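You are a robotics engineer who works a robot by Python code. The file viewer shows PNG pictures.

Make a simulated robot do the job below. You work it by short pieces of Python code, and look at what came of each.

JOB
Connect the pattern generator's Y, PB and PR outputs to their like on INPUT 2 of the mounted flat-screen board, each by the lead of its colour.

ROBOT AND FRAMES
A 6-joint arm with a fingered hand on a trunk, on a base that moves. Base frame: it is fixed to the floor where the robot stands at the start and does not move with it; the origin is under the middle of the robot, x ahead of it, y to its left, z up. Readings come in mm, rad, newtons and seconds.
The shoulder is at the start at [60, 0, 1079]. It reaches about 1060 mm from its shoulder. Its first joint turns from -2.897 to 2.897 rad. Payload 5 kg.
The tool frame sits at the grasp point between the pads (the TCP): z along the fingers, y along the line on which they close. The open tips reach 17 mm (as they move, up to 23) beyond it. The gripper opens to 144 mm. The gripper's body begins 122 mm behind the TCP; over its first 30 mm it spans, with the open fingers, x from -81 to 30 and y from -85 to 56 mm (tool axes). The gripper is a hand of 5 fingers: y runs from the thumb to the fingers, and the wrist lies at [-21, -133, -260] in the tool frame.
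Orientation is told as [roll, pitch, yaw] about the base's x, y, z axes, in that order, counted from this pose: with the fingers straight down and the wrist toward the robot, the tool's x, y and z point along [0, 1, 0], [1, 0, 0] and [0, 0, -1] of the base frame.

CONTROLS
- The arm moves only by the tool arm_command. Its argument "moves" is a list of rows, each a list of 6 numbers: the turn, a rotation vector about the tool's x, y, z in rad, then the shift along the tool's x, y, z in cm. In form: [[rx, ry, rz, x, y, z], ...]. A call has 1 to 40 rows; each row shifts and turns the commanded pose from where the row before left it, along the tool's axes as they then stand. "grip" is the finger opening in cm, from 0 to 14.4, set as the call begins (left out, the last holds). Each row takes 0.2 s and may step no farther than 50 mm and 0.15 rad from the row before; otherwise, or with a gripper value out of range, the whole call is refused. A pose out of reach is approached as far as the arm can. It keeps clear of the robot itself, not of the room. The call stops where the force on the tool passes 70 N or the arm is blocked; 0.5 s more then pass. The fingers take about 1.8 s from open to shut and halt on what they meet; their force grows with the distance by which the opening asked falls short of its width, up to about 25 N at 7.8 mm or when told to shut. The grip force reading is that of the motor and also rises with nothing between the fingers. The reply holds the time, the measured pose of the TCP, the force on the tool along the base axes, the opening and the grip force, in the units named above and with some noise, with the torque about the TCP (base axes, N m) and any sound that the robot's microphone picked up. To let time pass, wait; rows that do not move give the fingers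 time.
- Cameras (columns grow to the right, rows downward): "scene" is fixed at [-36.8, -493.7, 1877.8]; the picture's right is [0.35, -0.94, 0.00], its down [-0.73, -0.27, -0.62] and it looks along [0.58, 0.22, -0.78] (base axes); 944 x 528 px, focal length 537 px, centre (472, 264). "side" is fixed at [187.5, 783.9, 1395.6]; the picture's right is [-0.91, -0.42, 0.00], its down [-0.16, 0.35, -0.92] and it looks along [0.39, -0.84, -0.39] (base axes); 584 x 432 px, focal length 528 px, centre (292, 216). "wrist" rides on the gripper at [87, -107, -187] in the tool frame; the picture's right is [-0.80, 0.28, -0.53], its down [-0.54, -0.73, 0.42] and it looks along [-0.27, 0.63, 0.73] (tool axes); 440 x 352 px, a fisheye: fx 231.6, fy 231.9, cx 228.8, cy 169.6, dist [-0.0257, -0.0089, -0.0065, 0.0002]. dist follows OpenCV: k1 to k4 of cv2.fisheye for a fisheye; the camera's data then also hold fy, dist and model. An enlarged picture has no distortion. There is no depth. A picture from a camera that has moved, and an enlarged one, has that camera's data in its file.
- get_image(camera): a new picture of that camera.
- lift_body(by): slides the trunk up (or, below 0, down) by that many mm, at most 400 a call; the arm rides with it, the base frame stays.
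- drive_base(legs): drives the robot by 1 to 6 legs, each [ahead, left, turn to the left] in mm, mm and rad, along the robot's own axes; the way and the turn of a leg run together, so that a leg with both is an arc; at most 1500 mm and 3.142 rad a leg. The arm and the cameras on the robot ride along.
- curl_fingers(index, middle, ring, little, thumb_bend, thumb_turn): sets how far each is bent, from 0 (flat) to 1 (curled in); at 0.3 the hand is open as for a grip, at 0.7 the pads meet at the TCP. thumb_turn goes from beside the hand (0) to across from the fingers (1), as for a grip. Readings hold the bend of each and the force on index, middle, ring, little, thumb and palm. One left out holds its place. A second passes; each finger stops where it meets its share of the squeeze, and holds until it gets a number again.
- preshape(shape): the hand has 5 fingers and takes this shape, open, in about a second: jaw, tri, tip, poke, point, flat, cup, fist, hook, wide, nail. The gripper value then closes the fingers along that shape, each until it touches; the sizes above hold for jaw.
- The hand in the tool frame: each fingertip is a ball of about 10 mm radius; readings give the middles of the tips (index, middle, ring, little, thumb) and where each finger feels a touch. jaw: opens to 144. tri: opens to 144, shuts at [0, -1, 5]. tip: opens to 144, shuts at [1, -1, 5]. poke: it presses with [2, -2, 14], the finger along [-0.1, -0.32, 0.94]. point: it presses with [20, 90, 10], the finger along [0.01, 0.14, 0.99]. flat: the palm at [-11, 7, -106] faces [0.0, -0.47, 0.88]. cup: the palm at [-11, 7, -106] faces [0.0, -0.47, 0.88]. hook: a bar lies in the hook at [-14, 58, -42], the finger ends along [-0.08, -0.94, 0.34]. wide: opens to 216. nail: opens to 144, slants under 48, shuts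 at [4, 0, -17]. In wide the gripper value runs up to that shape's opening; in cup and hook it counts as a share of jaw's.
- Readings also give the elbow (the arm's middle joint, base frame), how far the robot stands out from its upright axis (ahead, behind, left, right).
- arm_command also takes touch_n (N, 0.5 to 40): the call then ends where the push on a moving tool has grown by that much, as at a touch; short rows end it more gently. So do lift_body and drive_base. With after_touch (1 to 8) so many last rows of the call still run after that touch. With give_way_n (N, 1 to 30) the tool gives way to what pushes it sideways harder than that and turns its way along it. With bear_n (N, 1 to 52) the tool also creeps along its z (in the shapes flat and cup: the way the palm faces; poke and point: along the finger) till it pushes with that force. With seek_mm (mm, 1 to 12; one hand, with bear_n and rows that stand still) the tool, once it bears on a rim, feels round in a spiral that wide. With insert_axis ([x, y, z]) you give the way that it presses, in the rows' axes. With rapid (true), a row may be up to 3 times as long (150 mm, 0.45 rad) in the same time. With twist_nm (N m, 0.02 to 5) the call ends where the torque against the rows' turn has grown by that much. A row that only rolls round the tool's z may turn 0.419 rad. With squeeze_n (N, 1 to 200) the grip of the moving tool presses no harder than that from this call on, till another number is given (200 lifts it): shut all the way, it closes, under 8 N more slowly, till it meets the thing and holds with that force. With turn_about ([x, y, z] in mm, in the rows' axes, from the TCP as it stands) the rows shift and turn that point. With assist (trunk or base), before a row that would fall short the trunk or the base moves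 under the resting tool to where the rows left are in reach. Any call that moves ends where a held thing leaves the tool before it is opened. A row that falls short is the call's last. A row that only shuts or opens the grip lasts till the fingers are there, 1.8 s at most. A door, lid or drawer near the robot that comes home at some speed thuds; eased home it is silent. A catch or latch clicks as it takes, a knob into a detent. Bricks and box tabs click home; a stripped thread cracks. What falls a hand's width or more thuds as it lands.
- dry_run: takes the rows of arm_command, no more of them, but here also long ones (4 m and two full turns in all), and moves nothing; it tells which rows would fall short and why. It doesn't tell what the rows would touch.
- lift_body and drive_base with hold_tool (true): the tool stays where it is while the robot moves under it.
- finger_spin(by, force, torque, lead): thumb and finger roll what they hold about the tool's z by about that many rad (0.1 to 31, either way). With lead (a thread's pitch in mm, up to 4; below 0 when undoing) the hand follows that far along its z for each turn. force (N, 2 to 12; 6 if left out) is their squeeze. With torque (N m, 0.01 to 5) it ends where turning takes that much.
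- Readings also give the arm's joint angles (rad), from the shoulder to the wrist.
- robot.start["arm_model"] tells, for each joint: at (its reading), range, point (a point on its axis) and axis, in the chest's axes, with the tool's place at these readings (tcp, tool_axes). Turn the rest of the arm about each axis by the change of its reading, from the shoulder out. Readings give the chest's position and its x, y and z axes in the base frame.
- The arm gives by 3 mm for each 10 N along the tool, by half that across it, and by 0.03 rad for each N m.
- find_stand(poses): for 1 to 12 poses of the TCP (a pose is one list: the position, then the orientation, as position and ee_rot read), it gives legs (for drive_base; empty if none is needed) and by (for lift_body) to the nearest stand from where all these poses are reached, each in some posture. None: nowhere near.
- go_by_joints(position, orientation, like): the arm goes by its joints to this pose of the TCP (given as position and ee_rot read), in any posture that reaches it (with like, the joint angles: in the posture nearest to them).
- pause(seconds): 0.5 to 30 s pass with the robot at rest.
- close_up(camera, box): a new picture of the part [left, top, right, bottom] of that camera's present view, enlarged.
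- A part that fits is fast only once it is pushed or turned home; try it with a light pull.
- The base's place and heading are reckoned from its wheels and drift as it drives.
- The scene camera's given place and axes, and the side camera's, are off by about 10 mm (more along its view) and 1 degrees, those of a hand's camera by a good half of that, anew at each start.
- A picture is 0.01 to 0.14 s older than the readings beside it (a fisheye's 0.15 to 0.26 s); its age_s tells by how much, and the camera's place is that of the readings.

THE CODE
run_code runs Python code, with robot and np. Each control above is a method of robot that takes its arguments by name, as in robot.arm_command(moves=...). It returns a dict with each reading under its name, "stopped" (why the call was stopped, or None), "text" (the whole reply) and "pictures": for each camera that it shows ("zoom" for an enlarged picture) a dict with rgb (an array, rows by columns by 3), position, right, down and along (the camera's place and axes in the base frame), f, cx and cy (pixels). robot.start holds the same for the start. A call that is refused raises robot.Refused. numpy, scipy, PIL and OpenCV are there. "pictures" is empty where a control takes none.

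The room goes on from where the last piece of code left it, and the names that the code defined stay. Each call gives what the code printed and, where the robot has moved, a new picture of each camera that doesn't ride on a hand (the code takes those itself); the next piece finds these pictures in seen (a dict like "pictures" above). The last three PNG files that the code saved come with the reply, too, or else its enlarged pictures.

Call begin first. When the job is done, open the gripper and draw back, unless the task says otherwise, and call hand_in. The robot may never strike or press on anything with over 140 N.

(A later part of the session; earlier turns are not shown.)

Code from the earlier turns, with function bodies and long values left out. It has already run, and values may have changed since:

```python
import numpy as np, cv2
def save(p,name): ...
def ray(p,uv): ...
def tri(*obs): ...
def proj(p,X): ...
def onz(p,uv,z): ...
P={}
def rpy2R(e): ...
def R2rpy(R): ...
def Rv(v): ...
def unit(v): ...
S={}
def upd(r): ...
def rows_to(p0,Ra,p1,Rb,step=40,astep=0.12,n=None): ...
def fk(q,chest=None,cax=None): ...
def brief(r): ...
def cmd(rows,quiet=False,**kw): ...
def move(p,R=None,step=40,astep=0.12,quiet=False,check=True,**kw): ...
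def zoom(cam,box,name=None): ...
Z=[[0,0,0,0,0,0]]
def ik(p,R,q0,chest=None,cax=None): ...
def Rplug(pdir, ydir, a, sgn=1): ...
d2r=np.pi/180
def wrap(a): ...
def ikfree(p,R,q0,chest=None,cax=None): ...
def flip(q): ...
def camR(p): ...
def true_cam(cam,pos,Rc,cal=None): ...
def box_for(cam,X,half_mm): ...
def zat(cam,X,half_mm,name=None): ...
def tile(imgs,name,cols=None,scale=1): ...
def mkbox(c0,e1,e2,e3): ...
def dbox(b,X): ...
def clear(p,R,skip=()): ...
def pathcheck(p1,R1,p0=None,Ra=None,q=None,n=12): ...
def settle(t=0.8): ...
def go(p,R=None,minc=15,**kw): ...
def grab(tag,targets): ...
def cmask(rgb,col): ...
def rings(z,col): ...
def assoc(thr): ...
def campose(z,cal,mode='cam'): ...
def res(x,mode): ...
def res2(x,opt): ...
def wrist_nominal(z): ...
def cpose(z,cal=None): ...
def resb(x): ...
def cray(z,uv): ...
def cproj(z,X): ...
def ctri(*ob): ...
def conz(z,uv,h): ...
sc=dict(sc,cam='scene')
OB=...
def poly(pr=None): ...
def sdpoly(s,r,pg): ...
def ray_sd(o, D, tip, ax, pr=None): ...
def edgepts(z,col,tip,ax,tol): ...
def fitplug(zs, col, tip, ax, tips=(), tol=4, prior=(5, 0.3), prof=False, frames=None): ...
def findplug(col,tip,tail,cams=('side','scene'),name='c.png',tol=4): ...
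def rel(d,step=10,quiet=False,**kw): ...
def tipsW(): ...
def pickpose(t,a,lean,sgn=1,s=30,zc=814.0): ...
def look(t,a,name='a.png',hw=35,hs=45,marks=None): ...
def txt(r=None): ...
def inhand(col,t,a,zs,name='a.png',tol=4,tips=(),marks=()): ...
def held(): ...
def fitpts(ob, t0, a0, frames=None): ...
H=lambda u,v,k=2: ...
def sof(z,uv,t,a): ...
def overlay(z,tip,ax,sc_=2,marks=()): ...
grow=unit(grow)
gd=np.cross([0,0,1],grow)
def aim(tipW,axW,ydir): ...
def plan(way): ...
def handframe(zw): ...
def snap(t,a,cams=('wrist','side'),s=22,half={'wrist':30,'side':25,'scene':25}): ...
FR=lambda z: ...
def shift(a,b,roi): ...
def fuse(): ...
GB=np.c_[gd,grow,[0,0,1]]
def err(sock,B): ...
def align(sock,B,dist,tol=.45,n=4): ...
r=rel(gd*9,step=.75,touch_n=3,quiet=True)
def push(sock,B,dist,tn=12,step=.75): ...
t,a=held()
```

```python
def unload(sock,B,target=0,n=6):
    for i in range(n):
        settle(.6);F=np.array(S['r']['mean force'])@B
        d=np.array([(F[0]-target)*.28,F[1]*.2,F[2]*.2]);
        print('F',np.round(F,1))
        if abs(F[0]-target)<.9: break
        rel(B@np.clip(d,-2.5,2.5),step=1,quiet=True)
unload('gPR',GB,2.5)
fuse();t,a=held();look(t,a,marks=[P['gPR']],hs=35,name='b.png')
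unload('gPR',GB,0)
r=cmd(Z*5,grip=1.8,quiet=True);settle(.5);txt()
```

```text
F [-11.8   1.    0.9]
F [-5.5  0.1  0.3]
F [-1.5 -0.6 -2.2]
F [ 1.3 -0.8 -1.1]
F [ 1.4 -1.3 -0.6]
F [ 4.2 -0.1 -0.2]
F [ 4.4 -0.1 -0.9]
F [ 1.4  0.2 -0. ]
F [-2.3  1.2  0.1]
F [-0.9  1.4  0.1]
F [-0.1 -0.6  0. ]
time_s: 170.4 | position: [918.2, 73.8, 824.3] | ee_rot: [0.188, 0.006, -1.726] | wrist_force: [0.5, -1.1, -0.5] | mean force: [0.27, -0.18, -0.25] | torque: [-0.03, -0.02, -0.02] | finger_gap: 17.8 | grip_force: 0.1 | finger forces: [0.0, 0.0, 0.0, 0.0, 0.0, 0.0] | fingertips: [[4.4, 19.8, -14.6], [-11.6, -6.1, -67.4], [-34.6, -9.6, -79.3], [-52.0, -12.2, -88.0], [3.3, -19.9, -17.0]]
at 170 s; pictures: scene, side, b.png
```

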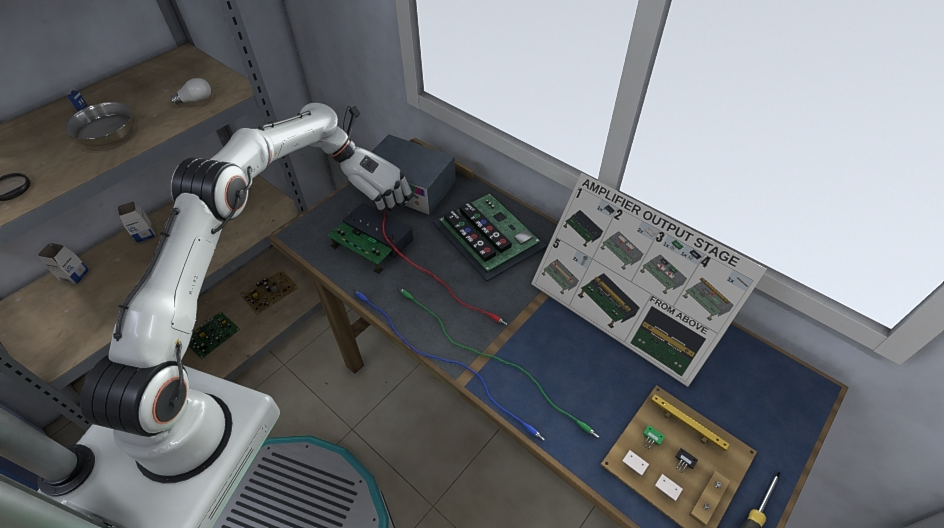

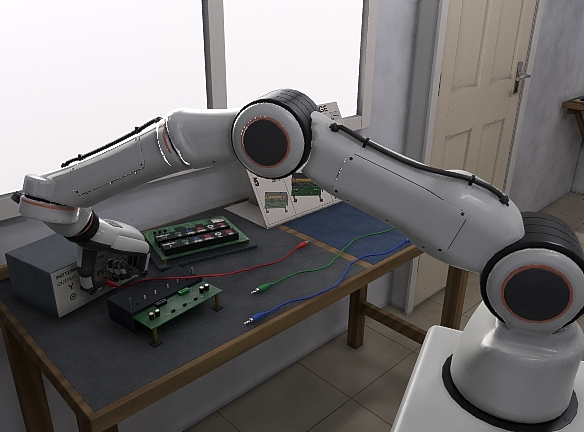

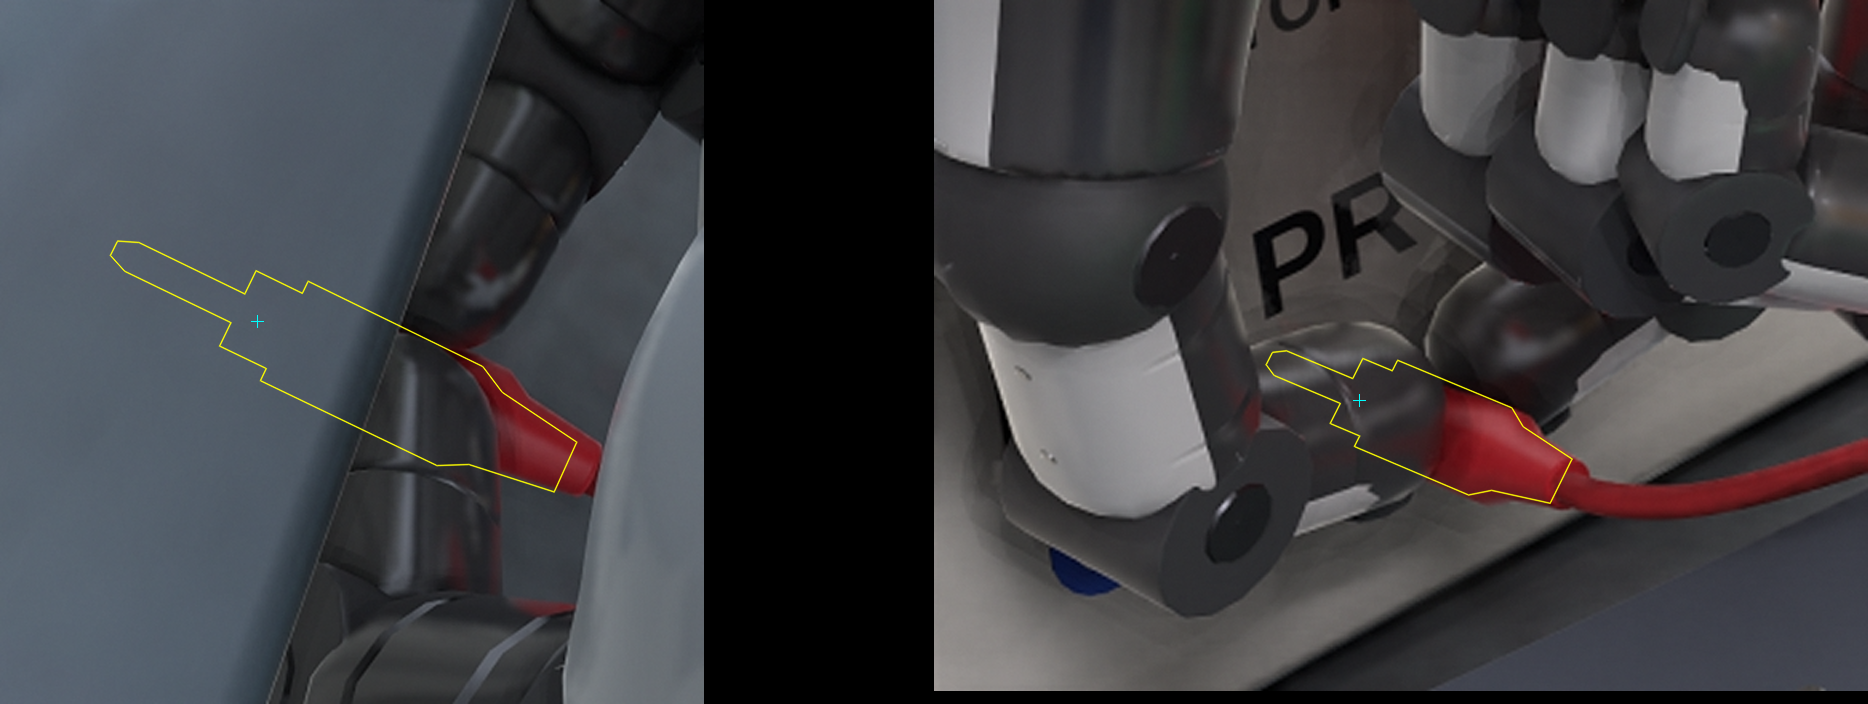

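```python
r=rel(np.array([0,0,25])-2*gd,step=3,touch_n=3);fuse()
if not r['stopped']:
    go(S['p']+[0,0,60]-25*gd,minc=0,step=15)
    go([790,20,930],rpy2R([.1,.3,-1.0]),step=25,astep=.1)
def checkseat(sock,B,col,name='a.png'):
    t=P[sock]+13.5*B[:,0];a=B[:,0];zs=[zat(c,t-25*a,30) for c in ('side','scene')]
    t2,a2=fitplug(zs,col,t,a,tol=2.5,prior=(3,.1));print('seat',(t2-P[sock])@B,a2@B)
    tile([overlay(zs[0],t,a,1.3,marks=[P[sock]]),overlay(zs[1],t,a,1.06,marks=[P[sock]])],name)
checkseat('gPR',GB,'r')
```

```text
t 172.6 stop None p [916.1  74.8 849.2] rpy [ 0.188  0.006 -1.726] F [0.7 0.  0.1] T [ 0.    0.01 -0.03] gap 17.8 gf 0.1 ff [0.1, 0.0, 0.1, 0.0, 0.0, 0.0]
t 174.9 stop None p [890.1  79.8 909.4] rpy [ 0.188  0.006 -1.726] F [0.  0.3 0.4] T [-0.01  0.    0.01] gap 17.8 gf 0.0 ff [0.1, 0.1, 0.0, 0.0, 0.0, 0.1]
t 177.8 stop None p [792.1  19.2 929.8] rpy [ 0.102  0.288 -1.002] F [0.2 0.2 0.3] T [-0.04  0.    0.01] gap 17.8 gf 0.1 ff [0.0, 0.0, 0.1, 0.0, 0.0, 0.1]
seat [12.497 -2.502  1.975] [ 0.998 -0.056  0.03 ]
at 178 s; pictures: scene, side
```

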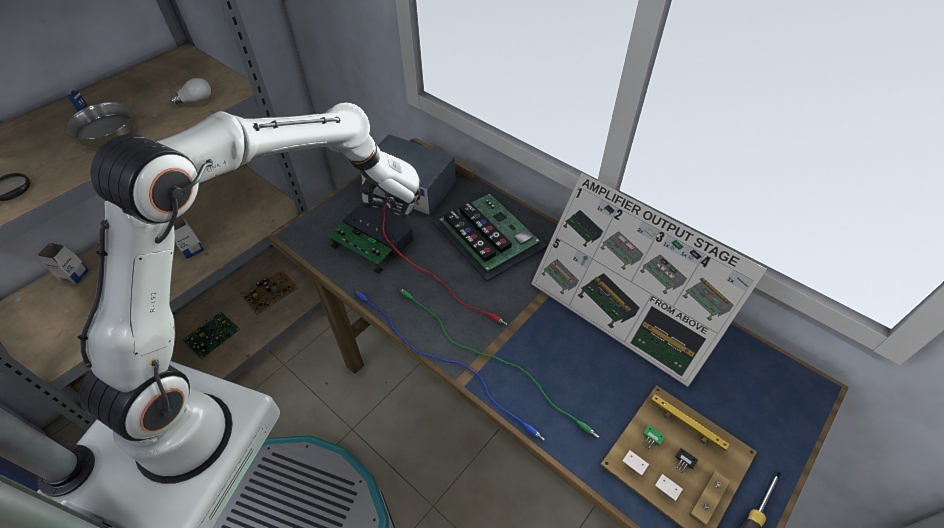

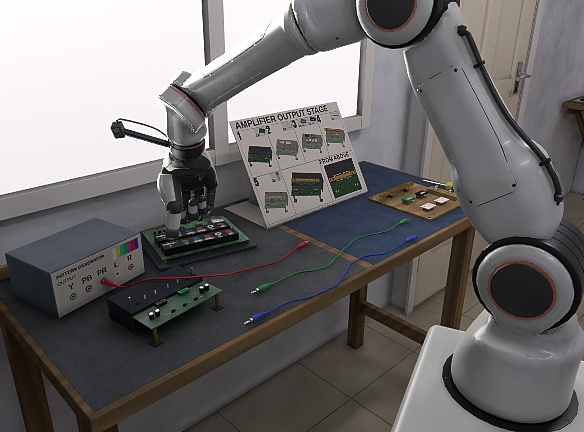

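```python
t=P['gPR']+13.5*gd
zw=zat('wrist',t-25*gd,40);zs=zat('side',t-25*gd,30)
tile([overlay(zw,t,gd,1.6,marks=[P['gPR']]),overlay(zs,t,gd,1.6,marks=[P['gPR'],P['gPB'],P['gY']])],'seat1.png')
```

```text
at 178 s; pictures: seat1.png
```

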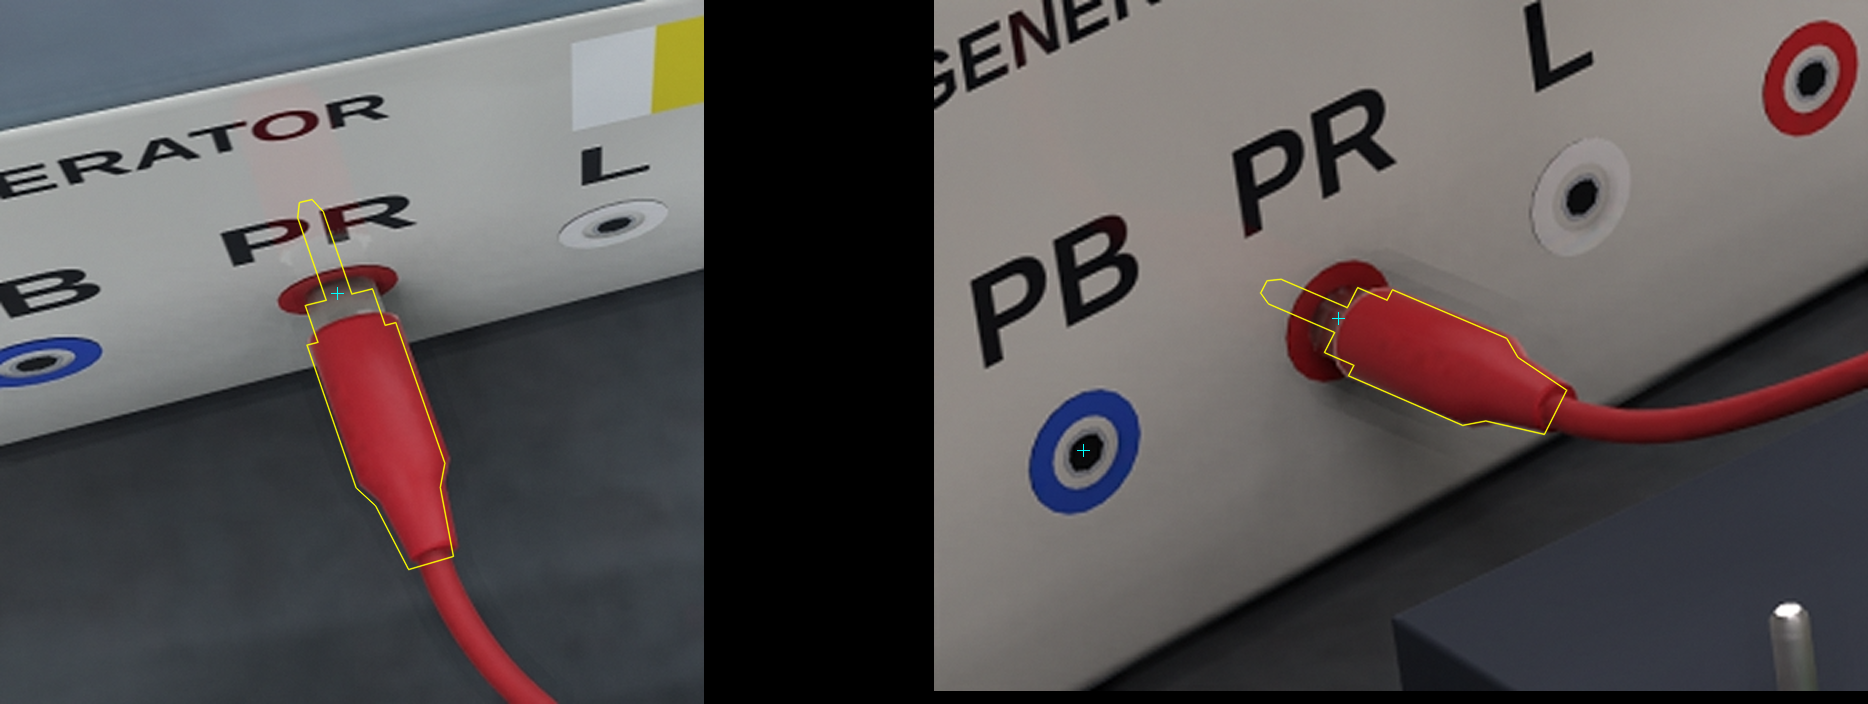

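```python
go([740,60,960],rpy2R([.1,.15,-.3]),step=25,astep=.1);fuse()
w=robot.get_image(camera='wrist')['pictures']['wrist'];tile([w],'w1.png',scale=2)
zp=zat('wrist',[850,420,900],330);tile([zp],'w2.png',scale=2)
zq=zoom('scene',[190,0,400,260]);zq['cam']='scene';tile([zq],'w3.png')
```

```text
t 180.8 stop None p [739.3  60.4 959.9] rpy [ 0.099  0.156 -0.303] F [-0.2  0.3 -0.5] T [-0.01 -0.02  0.01] gap 17.8 gf 0.0 ff [0.0, 0.1, 0.0, 0.1, 0.1, 0.1]
Traceback (most recent call last):
  File "code49", line 4, in <module>
    zp=zat('wrist',[850,420,900],330);tile([zp],'w2.png',scale=2)
  File "code13", line 27, in zat
    z=zoom(cam,b,name);z['cam']=cam;z['tp']=S['p'].copy();z['tR']=S['R'].copy();return z
  File "code8", line 3, in zoom
    z=robot.close_up(camera=cam,box=[float(b) for b in box])['pictures']['zoom']
      ~~~~~~~~~~~~~~^^^^^^^^^^^^^^^^^^^^^^^^^^^^^^^^^^^^^^^^
Refused: -6.906375325444742 is not a number from 0 to 352
at 181 s; pictures: scene, side, w1.png
```

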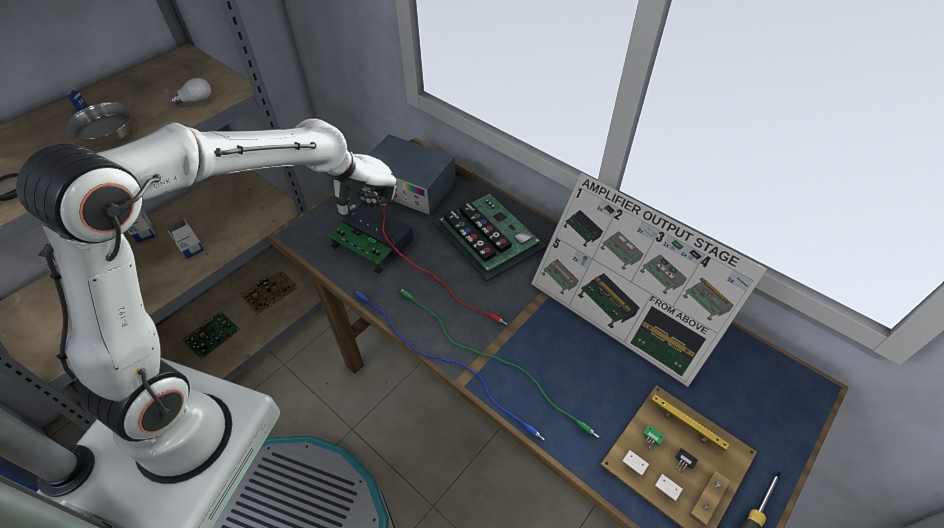

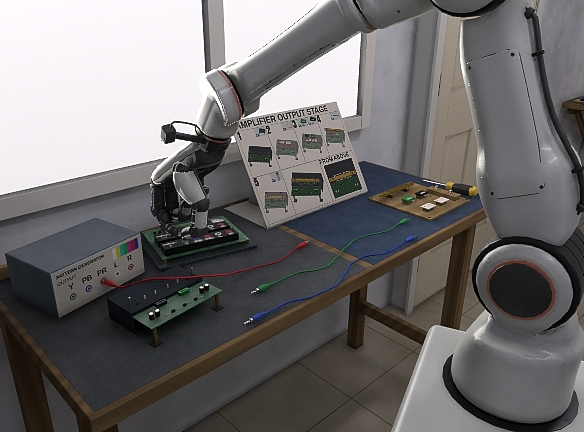

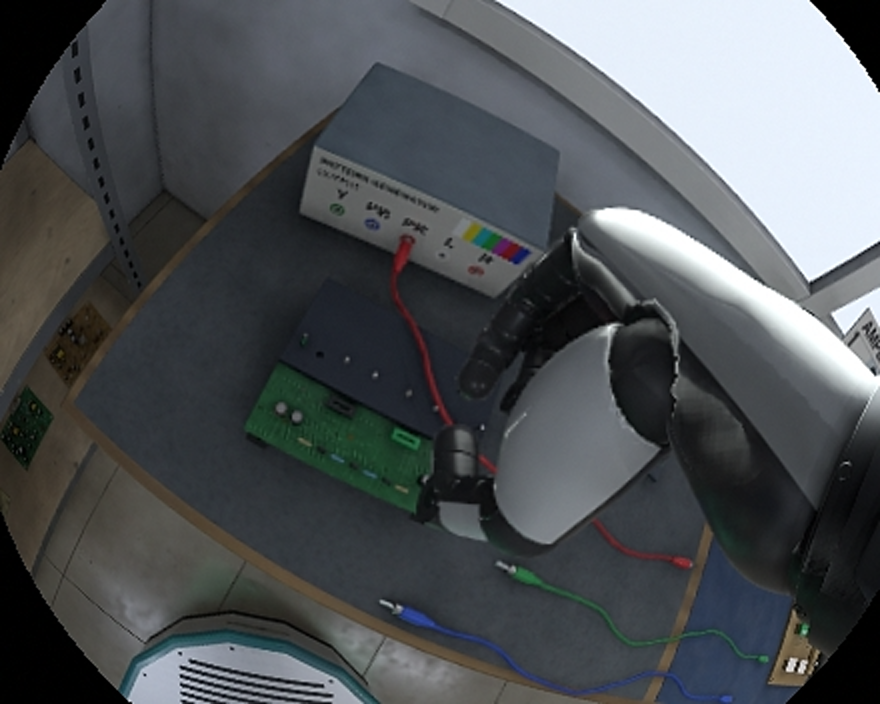

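```python
w['cam']='wrist';w['tp']=S['p'];w['tR']=S['R']
def fray(w,uv):
    o,Rc=cpose(w);n=cv2.fisheye.undistortPoints(np.array([[uv]],float),np.array([[w['f'],0,w['cx']],[0,w['fy'],w['cy']],[0,0,1]]),np.array(w['dist']))[0,0]
    return o,unit(Rc@np.r_[n,1])
def x2d(r1,r2):
    (o1,d1),(o2,d2)=r1,r2;s=np.linalg.solve(np.c_[d1[:2],-d2[:2]],(o2-o1)[:2]);return o1+s[0]*d1
print('post',x2d(fray(w,(47,75)),cray(sc,(263,100))),x2d(fray(w,(62,122)),cray(sc,(295,195))))
X=x2d(fray(w,(47,75)),cray(sc,(263,100)))
o,d=cray(sc,(299,212));h=(o+d*np.linalg.norm((X-o)[:2])/np.linalg.norm(d[:2]))[2];print(h,conz(sc,(299,212),h),conz(sc,(40,388),h))
```

```text
post [1067.943  541.365  680.304] [1181.469  657.741  190.471]
493.7292925304023 [1058.978  550.779  493.729] [221.413 882.625 493.729]
at 181 s; pictures: none, as the robot has not moved
```

```python
OB['shelf']=mkbox([1070,530,0],[-900,356,0],[150,380,0],[0,0,2000])
bt,ba=findplug('b',P['bA_tip'],P['bA_tail'],name='f1.png');print(bt,ba)
r=cmd(Z*3,grip=2.2,quiet=True);settle(.5);print(S['r']['fingertips'])
pp,pR=pickpose(bt,ba,10*d2r,s=31)
way=[(pp+[0,0,90],pR),(pp+[0,0,6],pR)];plan(way)
```

```text
[618.913  48.518 805.495] [ 0.371  0.929 -0.   ]
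[[3.3, 21.5, -14.6], [-11.1, -5.3, -67.2], [-34.6, -9.6, -79.3], [-52.0, -12.2, -88.0], [2.2, -23.0, -16.5]]
[608.  19. 888.] ((63.7, 'amp', 'itip'), array([ 0.42, -0.01,  0.  ,  2.46,  1.3 ,  0.19, -1.32]), 'min|q6|', 0.19, 'inlim', True, np.float64(0.0))
[608.  19. 804.] ((8.2, 'table', 'itip'), array([ 0.42,  0.24,  0.  ,  2.47,  2.42,  0.32, -2.52]), 'min|q6|', 0.19, 'inlim', True, np.float64(0.0))
at 182 s; pictures: scene, side, f1.png
```

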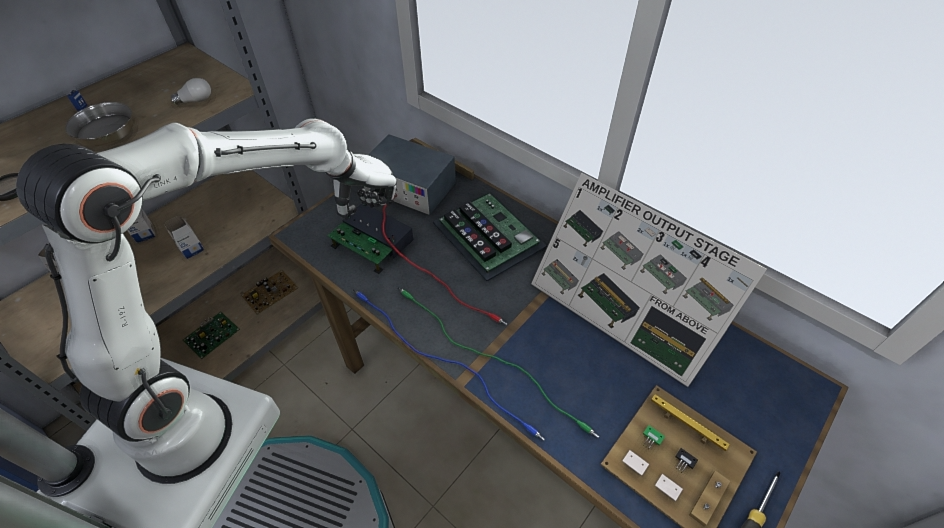

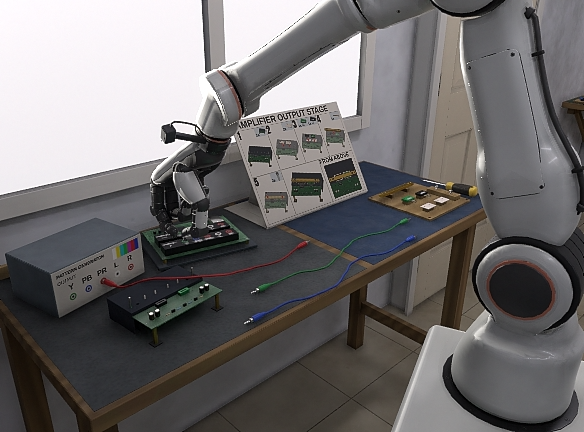

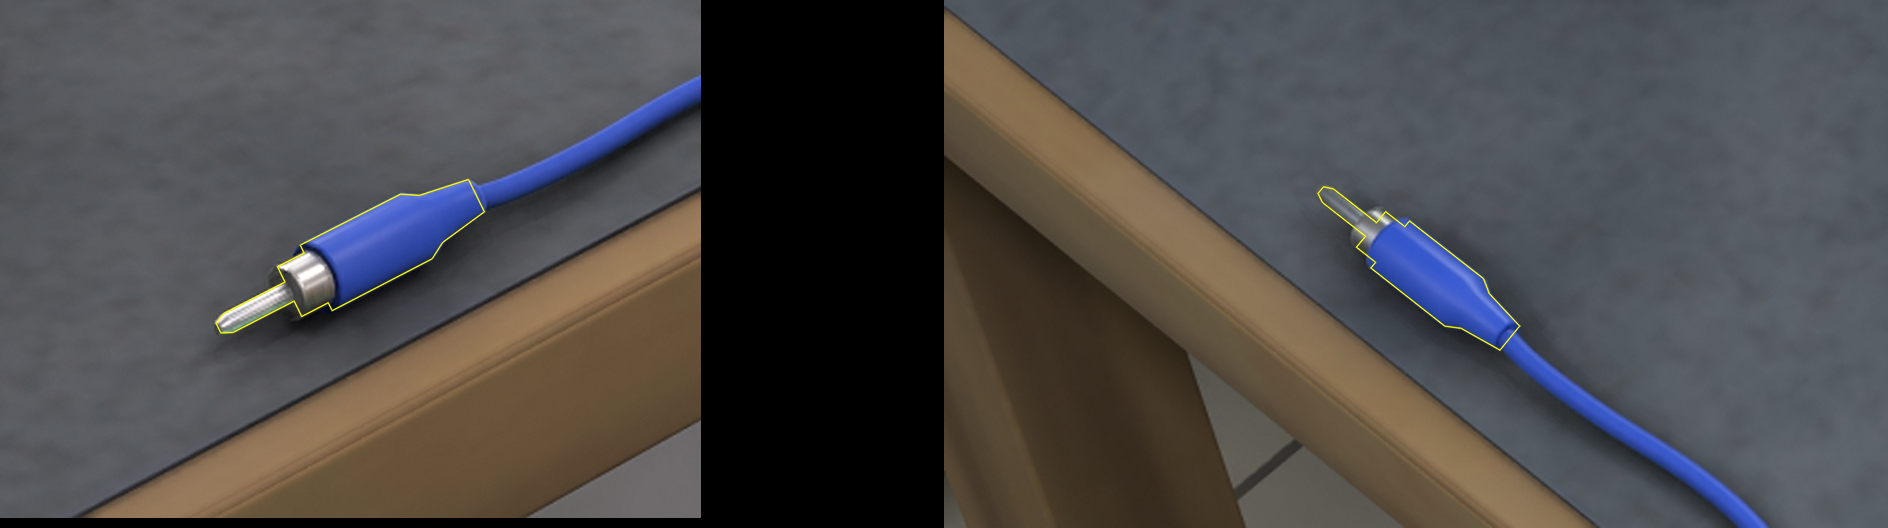

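```python
go(*way[0],step=20,astep=.08);fuse()
go(*way[1],step=8,minc=2);fuse()
def centre(t,a,s,ztarget=None):
    a=unit([a[0],a[1],0]);ft=np.array(S['r']['fingertips']);m=S['p']+S['R']@((ft[0]+ft[4])/2);d=(t-s*a)-m;d[2]=0
    print('centre err',d@np.c_[a,np.cross(a,[0,0,1])],'ball z',m[2]);return d
d=centre(bt,ba,31)
if np.linalg.norm(d)>1: rel(d,step=2,quiet=True);settle(.5);fuse();centre(bt,ba,31)
r=rel([0,0,-11],step=.8,touch_n=2.5,quiet=True);settle();fuse();txt();print(r['stopped'],tipsW());centre(bt,ba,31)
look(bt,ba,name='l1.png');
```

```text
t 185.2 stop None p [606.4  18.9 889.5] rpy [ 0.179  0.003 -0.377] F [ 0.  -0.1 -0.6] T [0.02 0.   0.01] gap 20.2 gf 0.0 ff [0.1, 0.0, 0.1, 0.0, 0.1, 0.0]
t 189.4 stop None p [607.9  20.  804.8] rpy [ 0.173 -0.002 -0.378] F [-0.4  0.8 -0.3] T [ 0.01 -0.04 -0.01] gap 20.2 gf 0.1 ff [0.1, 0.1, 0.0, 0.1, 0.1, 0.0]
centre err [-0.59  -0.882] ball z 820.336965453822
centre err [-0.087 -0.868] ball z 820.9434907464253
time_s: 194.6 | position: [607.4, 21.5, 793.2] | ee_rot: [0.173, -0.002, -0.378] | wrist_force: [0.1, -0.4, 1.1] | mean force: [0.52, -0.09, 0.92] | torque: [0.0, 0.03, 0.0] | finger_gap: 20.8 | grip_force: 0.0 | finger forces: [0.2, 0.1, 0.0, 0.0, 0.3, 0.1] | fingertips: [[3.7, 21.7, -15.1], [-11.1, -5.3, -67.2], [-34.6, -9.6, -79.3], [-52.0, -12.2, -88.0], [2.9, -21.9, -18.5]] | touch: [-, -, -, -, [-1.4, -13.7, -6.5]]
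stopped in row 14: the force on the tool changed by as much as was asked; the commanded pose now lies on the row's line, as far along as the tool got [array([628.614,  14.687, 809.067]), array([587.556,  29.438, 812.196])]
centre err [-2.416  0.253] ball z 810.6316175295465
at 195 s; pictures: scene, side, l1.png
```

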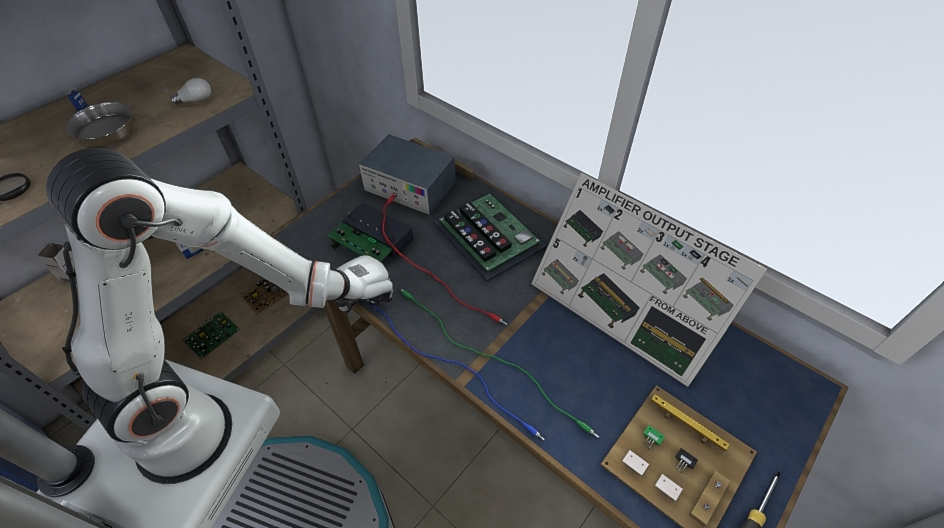

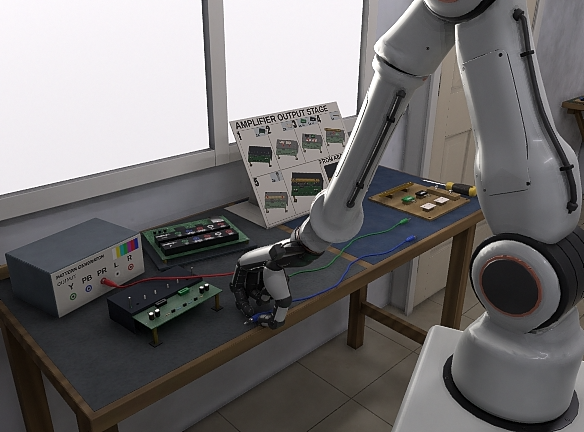

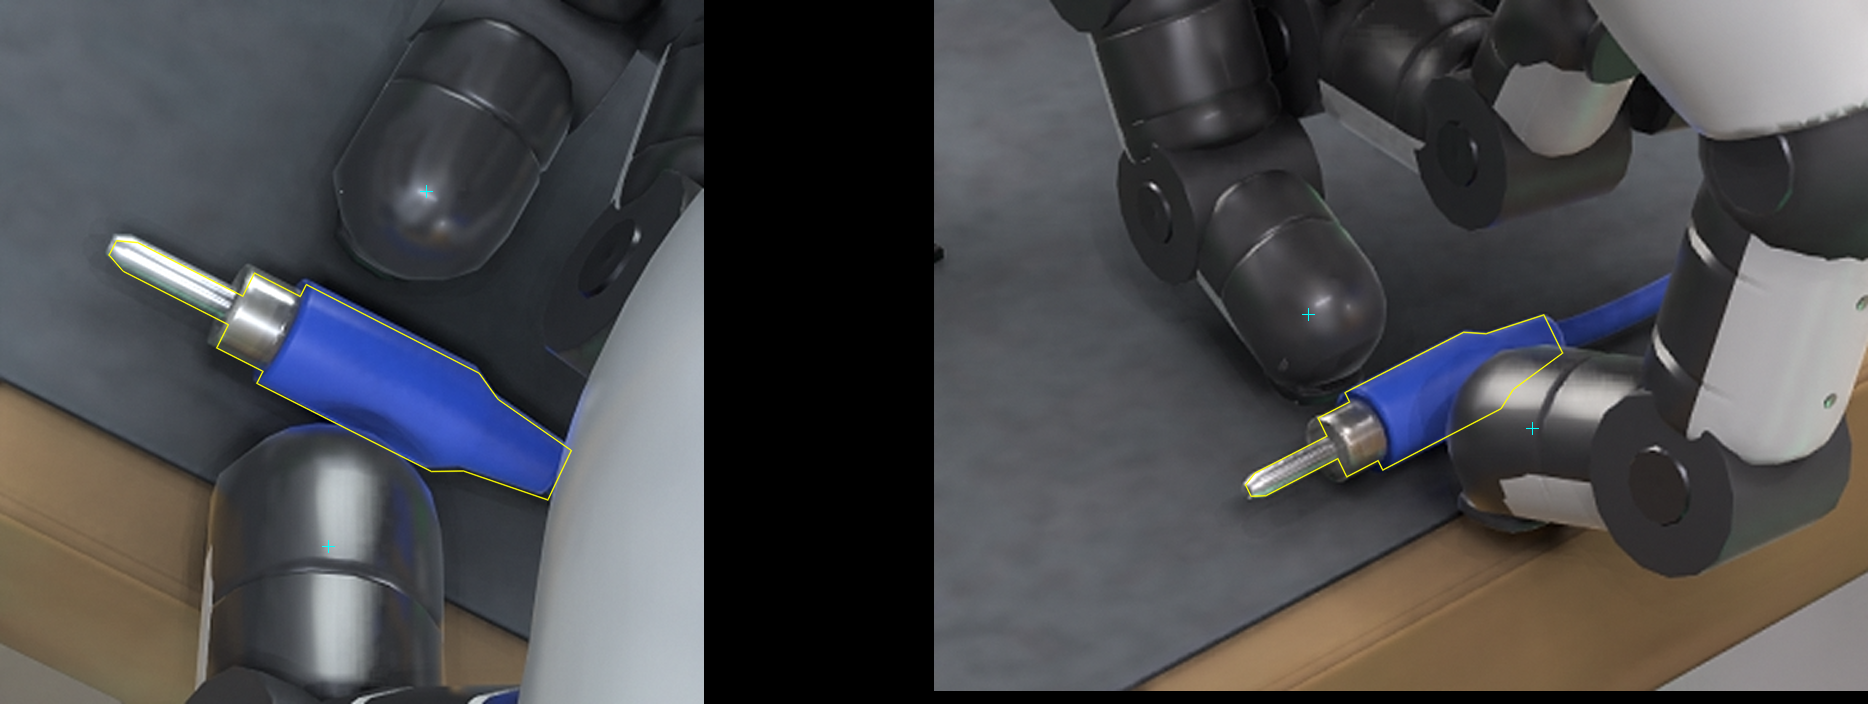

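```python
rel(np.array([0,0,1.3])-2*ba,step=3,quiet=True);settle(.5);fuse();centre(bt,ba,31)
r=cmd(Z*5,grip=0,squeeze_n=6,quiet=True);txt()
r=cmd(Z*4,grip=0,squeeze_n=14,quiet=True);txt()
r=rel([0,0,24],step=4,quiet=True);settle();fuse();txt()
r=cmd(Z*5,grip=0,squeeze_n=22,quiet=True);settle(.5);fuse();txt()
t,a=held();look(t,a,name='l2.png');
```

```text
centre err [0.806 0.446] ball z 813.1288783494821
time_s: 197.7 | position: [607.3, 18.7, 796.5] | ee_rot: [0.173, -0.002, -0.378] | wrist_force: [0.9, 0.7, -0.2] | mean force: [0.43, -0.23, 0.63] | torque: [0.03, 0.0, 0.02] | finger_gap: 4.0 | grip_force: 4.4 | finger forces: [3.7, 0.1, 0.1, 0.1, 3.4, 0.0] | fingertips: [[4.8, 10.3, -16.4], [-12.7, -5.1, -77.9], [-34.2, -8.3, -88.9], [-52.5, -8.6, -97.1], [2.7, -15.5, -18.0]] | touch: [[2.6, 3.2, -10.6], -, -, -, [2.8, -7.1, -12.8]]
time_s: 199.0 | position: [607.2, 18.8, 796.7] | ee_rot: [0.173, -0.002, -0.378] | wrist_force: [-0.1, -0.1, 2.2] | mean force: [0.27, -0.14, 1.35] | torque: [0.03, 0.0, -0.01] | finger_gap: 2.5 | grip_force: 8.4 | finger forces: [5.7, 0.1, 0.0, 0.1, 5.5, 0.0] | fingertips: [[5.2, 10.5, -14.9], [-12.8, -4.9, -75.3], [-34.4, -8.9, -86.0], [-52.2, -11.9, -94.1], [2.6, -15.1, -17.9]] | touch: [[3.8, 2.5, -10.9], -, -, -, [0.4, -6.8, -11.6]]
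time_s: 201.5 | position: [607.5, 18.0, 818.6] | ee_rot: [0.173, -0.002, -0.378] | wrist_force: [0.2, 0.2, -0.3] | mean force: [0.13, 0.03, -0.24] | torque: [0.02, 0.03, 0.0] | finger_gap: 0.4 | grip_force: 6.1 | finger forces: [7.4, 0.1, 0.1, 0.1, 7.4, 0.0] | fingertips: [[5.1, 9.4, -15.8], [-11.9, -3.4, -84.0], [-35.3, -6.5, -93.1], [-52.5, -7.1, -101.5], [2.6, -15.1, -17.9]] | touch: [[2.2, 2.1, -10.3], -, -, -, [0.6, -6.5, -9.9]]
time_s: 203.0 | position: [607.5, 18.0, 818.6] | ee_rot: [0.173, -0.002, -0.378] | wrist_force: [0.1, 0.1, -0.2] | mean force: [-0.18, 0.05, 0.29] | torque: [0.02, 0.0, 0.02] | finger_gap: 0.0 | grip_force: 9.4 | finger forces: [9.5, 0.0, 0.0, 0.0, 10.0, 0.1] | fingertips: [[5.9, 9.5, -14.7], [-12.1, -3.3, -83.1], [-35.3, -6.5, -93.1], [-52.5, -7.1, -101.5], [2.3, -15.4, -16.9]] | touch: [[3.9, 2.0, -11.3], -, -, -, [4.6, -6.3, -8.4]]
at 203 s; pictures: scene, side, l2.png
```

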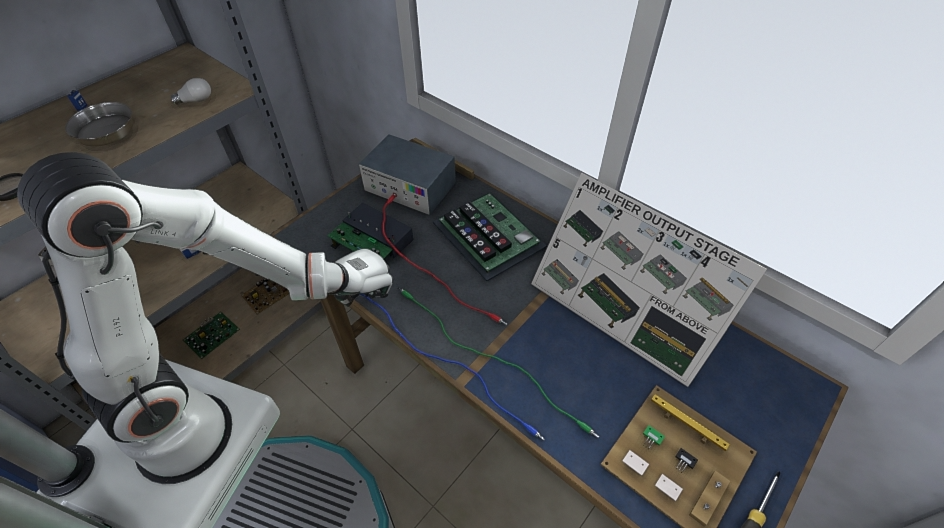

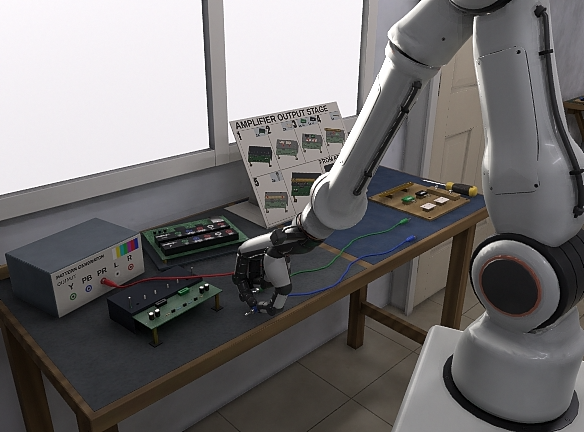

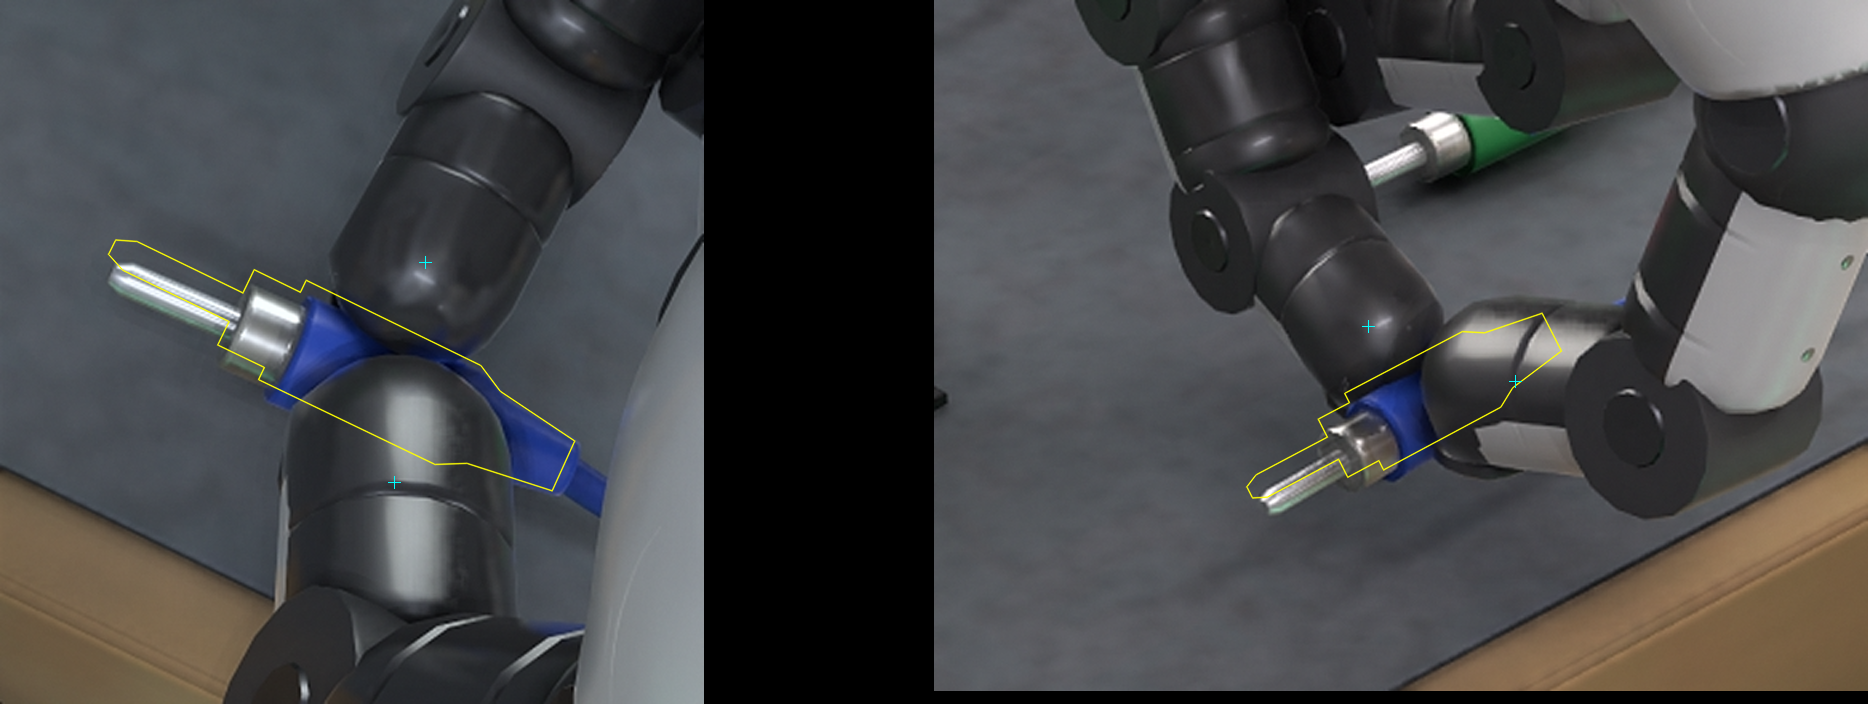

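```python
for s_ in [22,22,200]:
    r=cmd(Z*8,grip=0,squeeze_n=s_,quiet=True);txt()
settle(.5);fuse();t,a=held();look(t,a,name='l3.png');
```

```text
time_s: 204.7 | position: [607.5, 18.0, 818.6] | ee_rot: [0.173, -0.002, -0.378] | wrist_force: [-0.4, -0.1, -0.2] | mean force: [0.0, 0.16, -0.29] | torque: [0.02, -0.01, -0.01] | finger_gap: 0.0 | grip_force: 10.2 | finger forces: [9.8, 0.0, 0.0, 0.0, 10.3, 0.0] | fingertips: [[5.9, 9.5, -14.7], [-11.6, -3.1, -84.3], [-35.3, -6.5, -93.1], [-52.5, -7.1, -101.5], [2.3, -15.4, -16.9]] | touch: [[5.1, 2.2, -10.9], -, -, -, [2.9, -6.6, -8.4]]
time_s: 206.4 | position: [607.5, 18.0, 818.6] | ee_rot: [0.173, -0.002, -0.378] | wrist_force: [0.2, 0.4, -0.4] | mean force: [0.03, -0.15, -0.34] | torque: [0.03, 0.01, 0.02] | finger_gap: 0.0 | grip_force: 10.3 | finger forces: [9.7, 0.0, 0.1, 0.0, 10.4, 0.0] | fingertips: [[5.9, 9.5, -14.7], [-11.6, -3.1, -84.3], [-35.3, -6.5, -93.1], [-52.5, -7.1, -101.5], [2.3, -15.4, -16.9]] | touch: [[4.5, 1.8, -11.9], -, -, -, [3.4, -6.8, -8.8]]
time_s: 208.1 | position: [607.5, 18.0, 818.6] | ee_rot: [0.173, -0.002, -0.378] | wrist_force: [-0.9, -0.3, -0.3] | mean force: [-0.21, 0.01, -0.08] | torque: [0.03, 0.0, -0.02] | finger_gap: 0.0 | grip_force: 13.3 | finger forces: [12.6, 0.0, 0.1, 0.1, 12.1, 0.1] | fingertips: [[4.6, 9.3, -14.6], [-11.6, -3.1, -84.3], [-35.3, -6.5, -93.1], [-52.5, -7.1, -101.5], [3.9, -14.3, -16.5]] | touch: [[2.6, 1.6, -10.9], -, -, -, [0.2, -6.8, -8.9]]
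at 209 s; pictures: scene, side, l3.png
```

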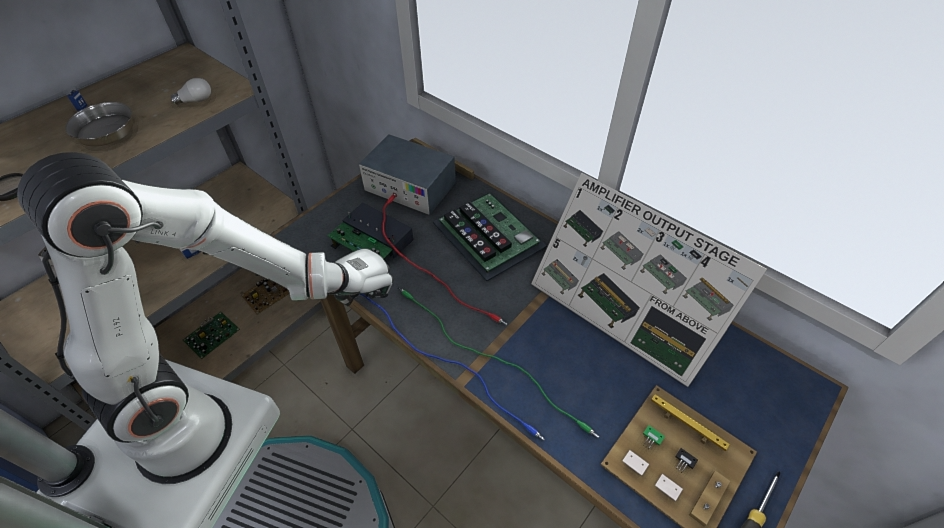

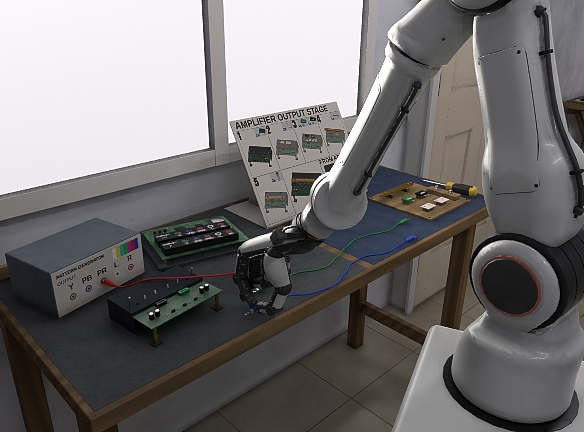

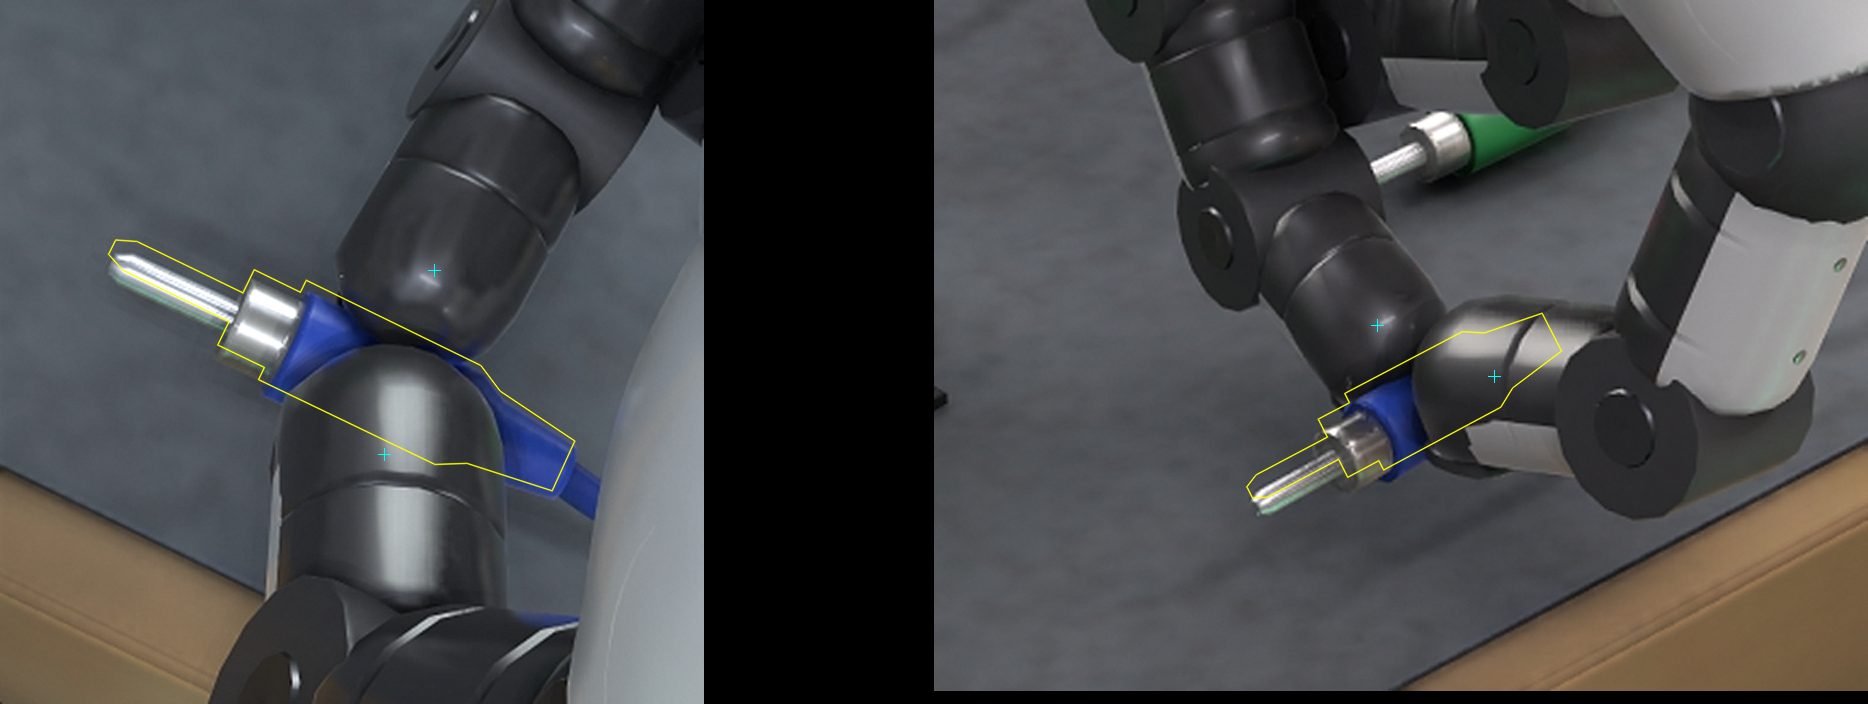

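```python
way=[([620,35,900],rpy2R([.17,.1,-.4])),([670,130,980],rpy2R([.05,.25,-.45])),([720,210,1020],rpy2R([-.05,.3,-.55]))];plan(way)
for p,R in way[:2]: go(p,R,step=12,astep=.05,minc=10)
txt()
```

```text
[620  35 900] ((23.1, 'table', 'itip'), array([ 0.35,  0.01,  0.  ,  2.36,  0.42,  0.28, -0.4 ]), 'min|q6|', 0.16, 'inlim', True, np.float64(0.0))
[670 130 980] ((69.1, 'amp', 'itip'), array([ 0.03,  0.06,  0.  ,  2.02, -0.4 ,  0.8 ,  0.36]), 'min|q6|', 0.28, 'inlim', True, np.float64(0.0))
[ 720  210 1020] ((128.7, 'amp', 'itip'), array([-0.17,  0.24,  0.  ,  1.68, -0.63,  1.18,  0.51]), 'min|q6|', 0.8, 'inlim', True, np.float64(0.0))
t 211.6 stop None p [619.7  37.1 901.5] rpy [ 0.169  0.104 -0.401] F [ 0.2 -0.3  0.6] T [ 0.    0.   -0.03] gap 0.0 gf 25.1 ff [22.1, 0.0, 0.0, 0.0, 22.1, 0.1]
t 215.6 stop None p [670.3 128.1 979.6] rpy [ 0.053  0.248 -0.447] F [-0.5 -0.4 -0.2] T [-0.04 -0.02  0.02] gap 0.0 gf 25.5 ff [22.0, 0.0, 0.1, 0.0, 22.1, 0.0]
time_s: 215.6 | position: [670.3, 128.1, 979.6] | ee_rot: [0.053, 0.248, -0.447] | wrist_force: [-0.5, -0.4, -0.2] | mean force: [-0.19, -0.25, -0.12] | torque: [-0.04, -0.02, 0.02] | finger_gap: 0.0 | grip_force: 25.5 | finger forces: [22.0, 0.0, 0.1, 0.0, 22.1, 0.0] | fingertips: [[6.4, 9.0, -14.8], [-11.6, -3.1, -84.3], [-35.3, -6.5, -93.1], [-52.5, -7.1, -101.5], [4.5, -13.7, -17.4]] | touch: [[7.0, 1.6, -9.6], -, -, -, [7.5, -7.4, -8.2]]
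at 216 s; pictures: scene, side
```

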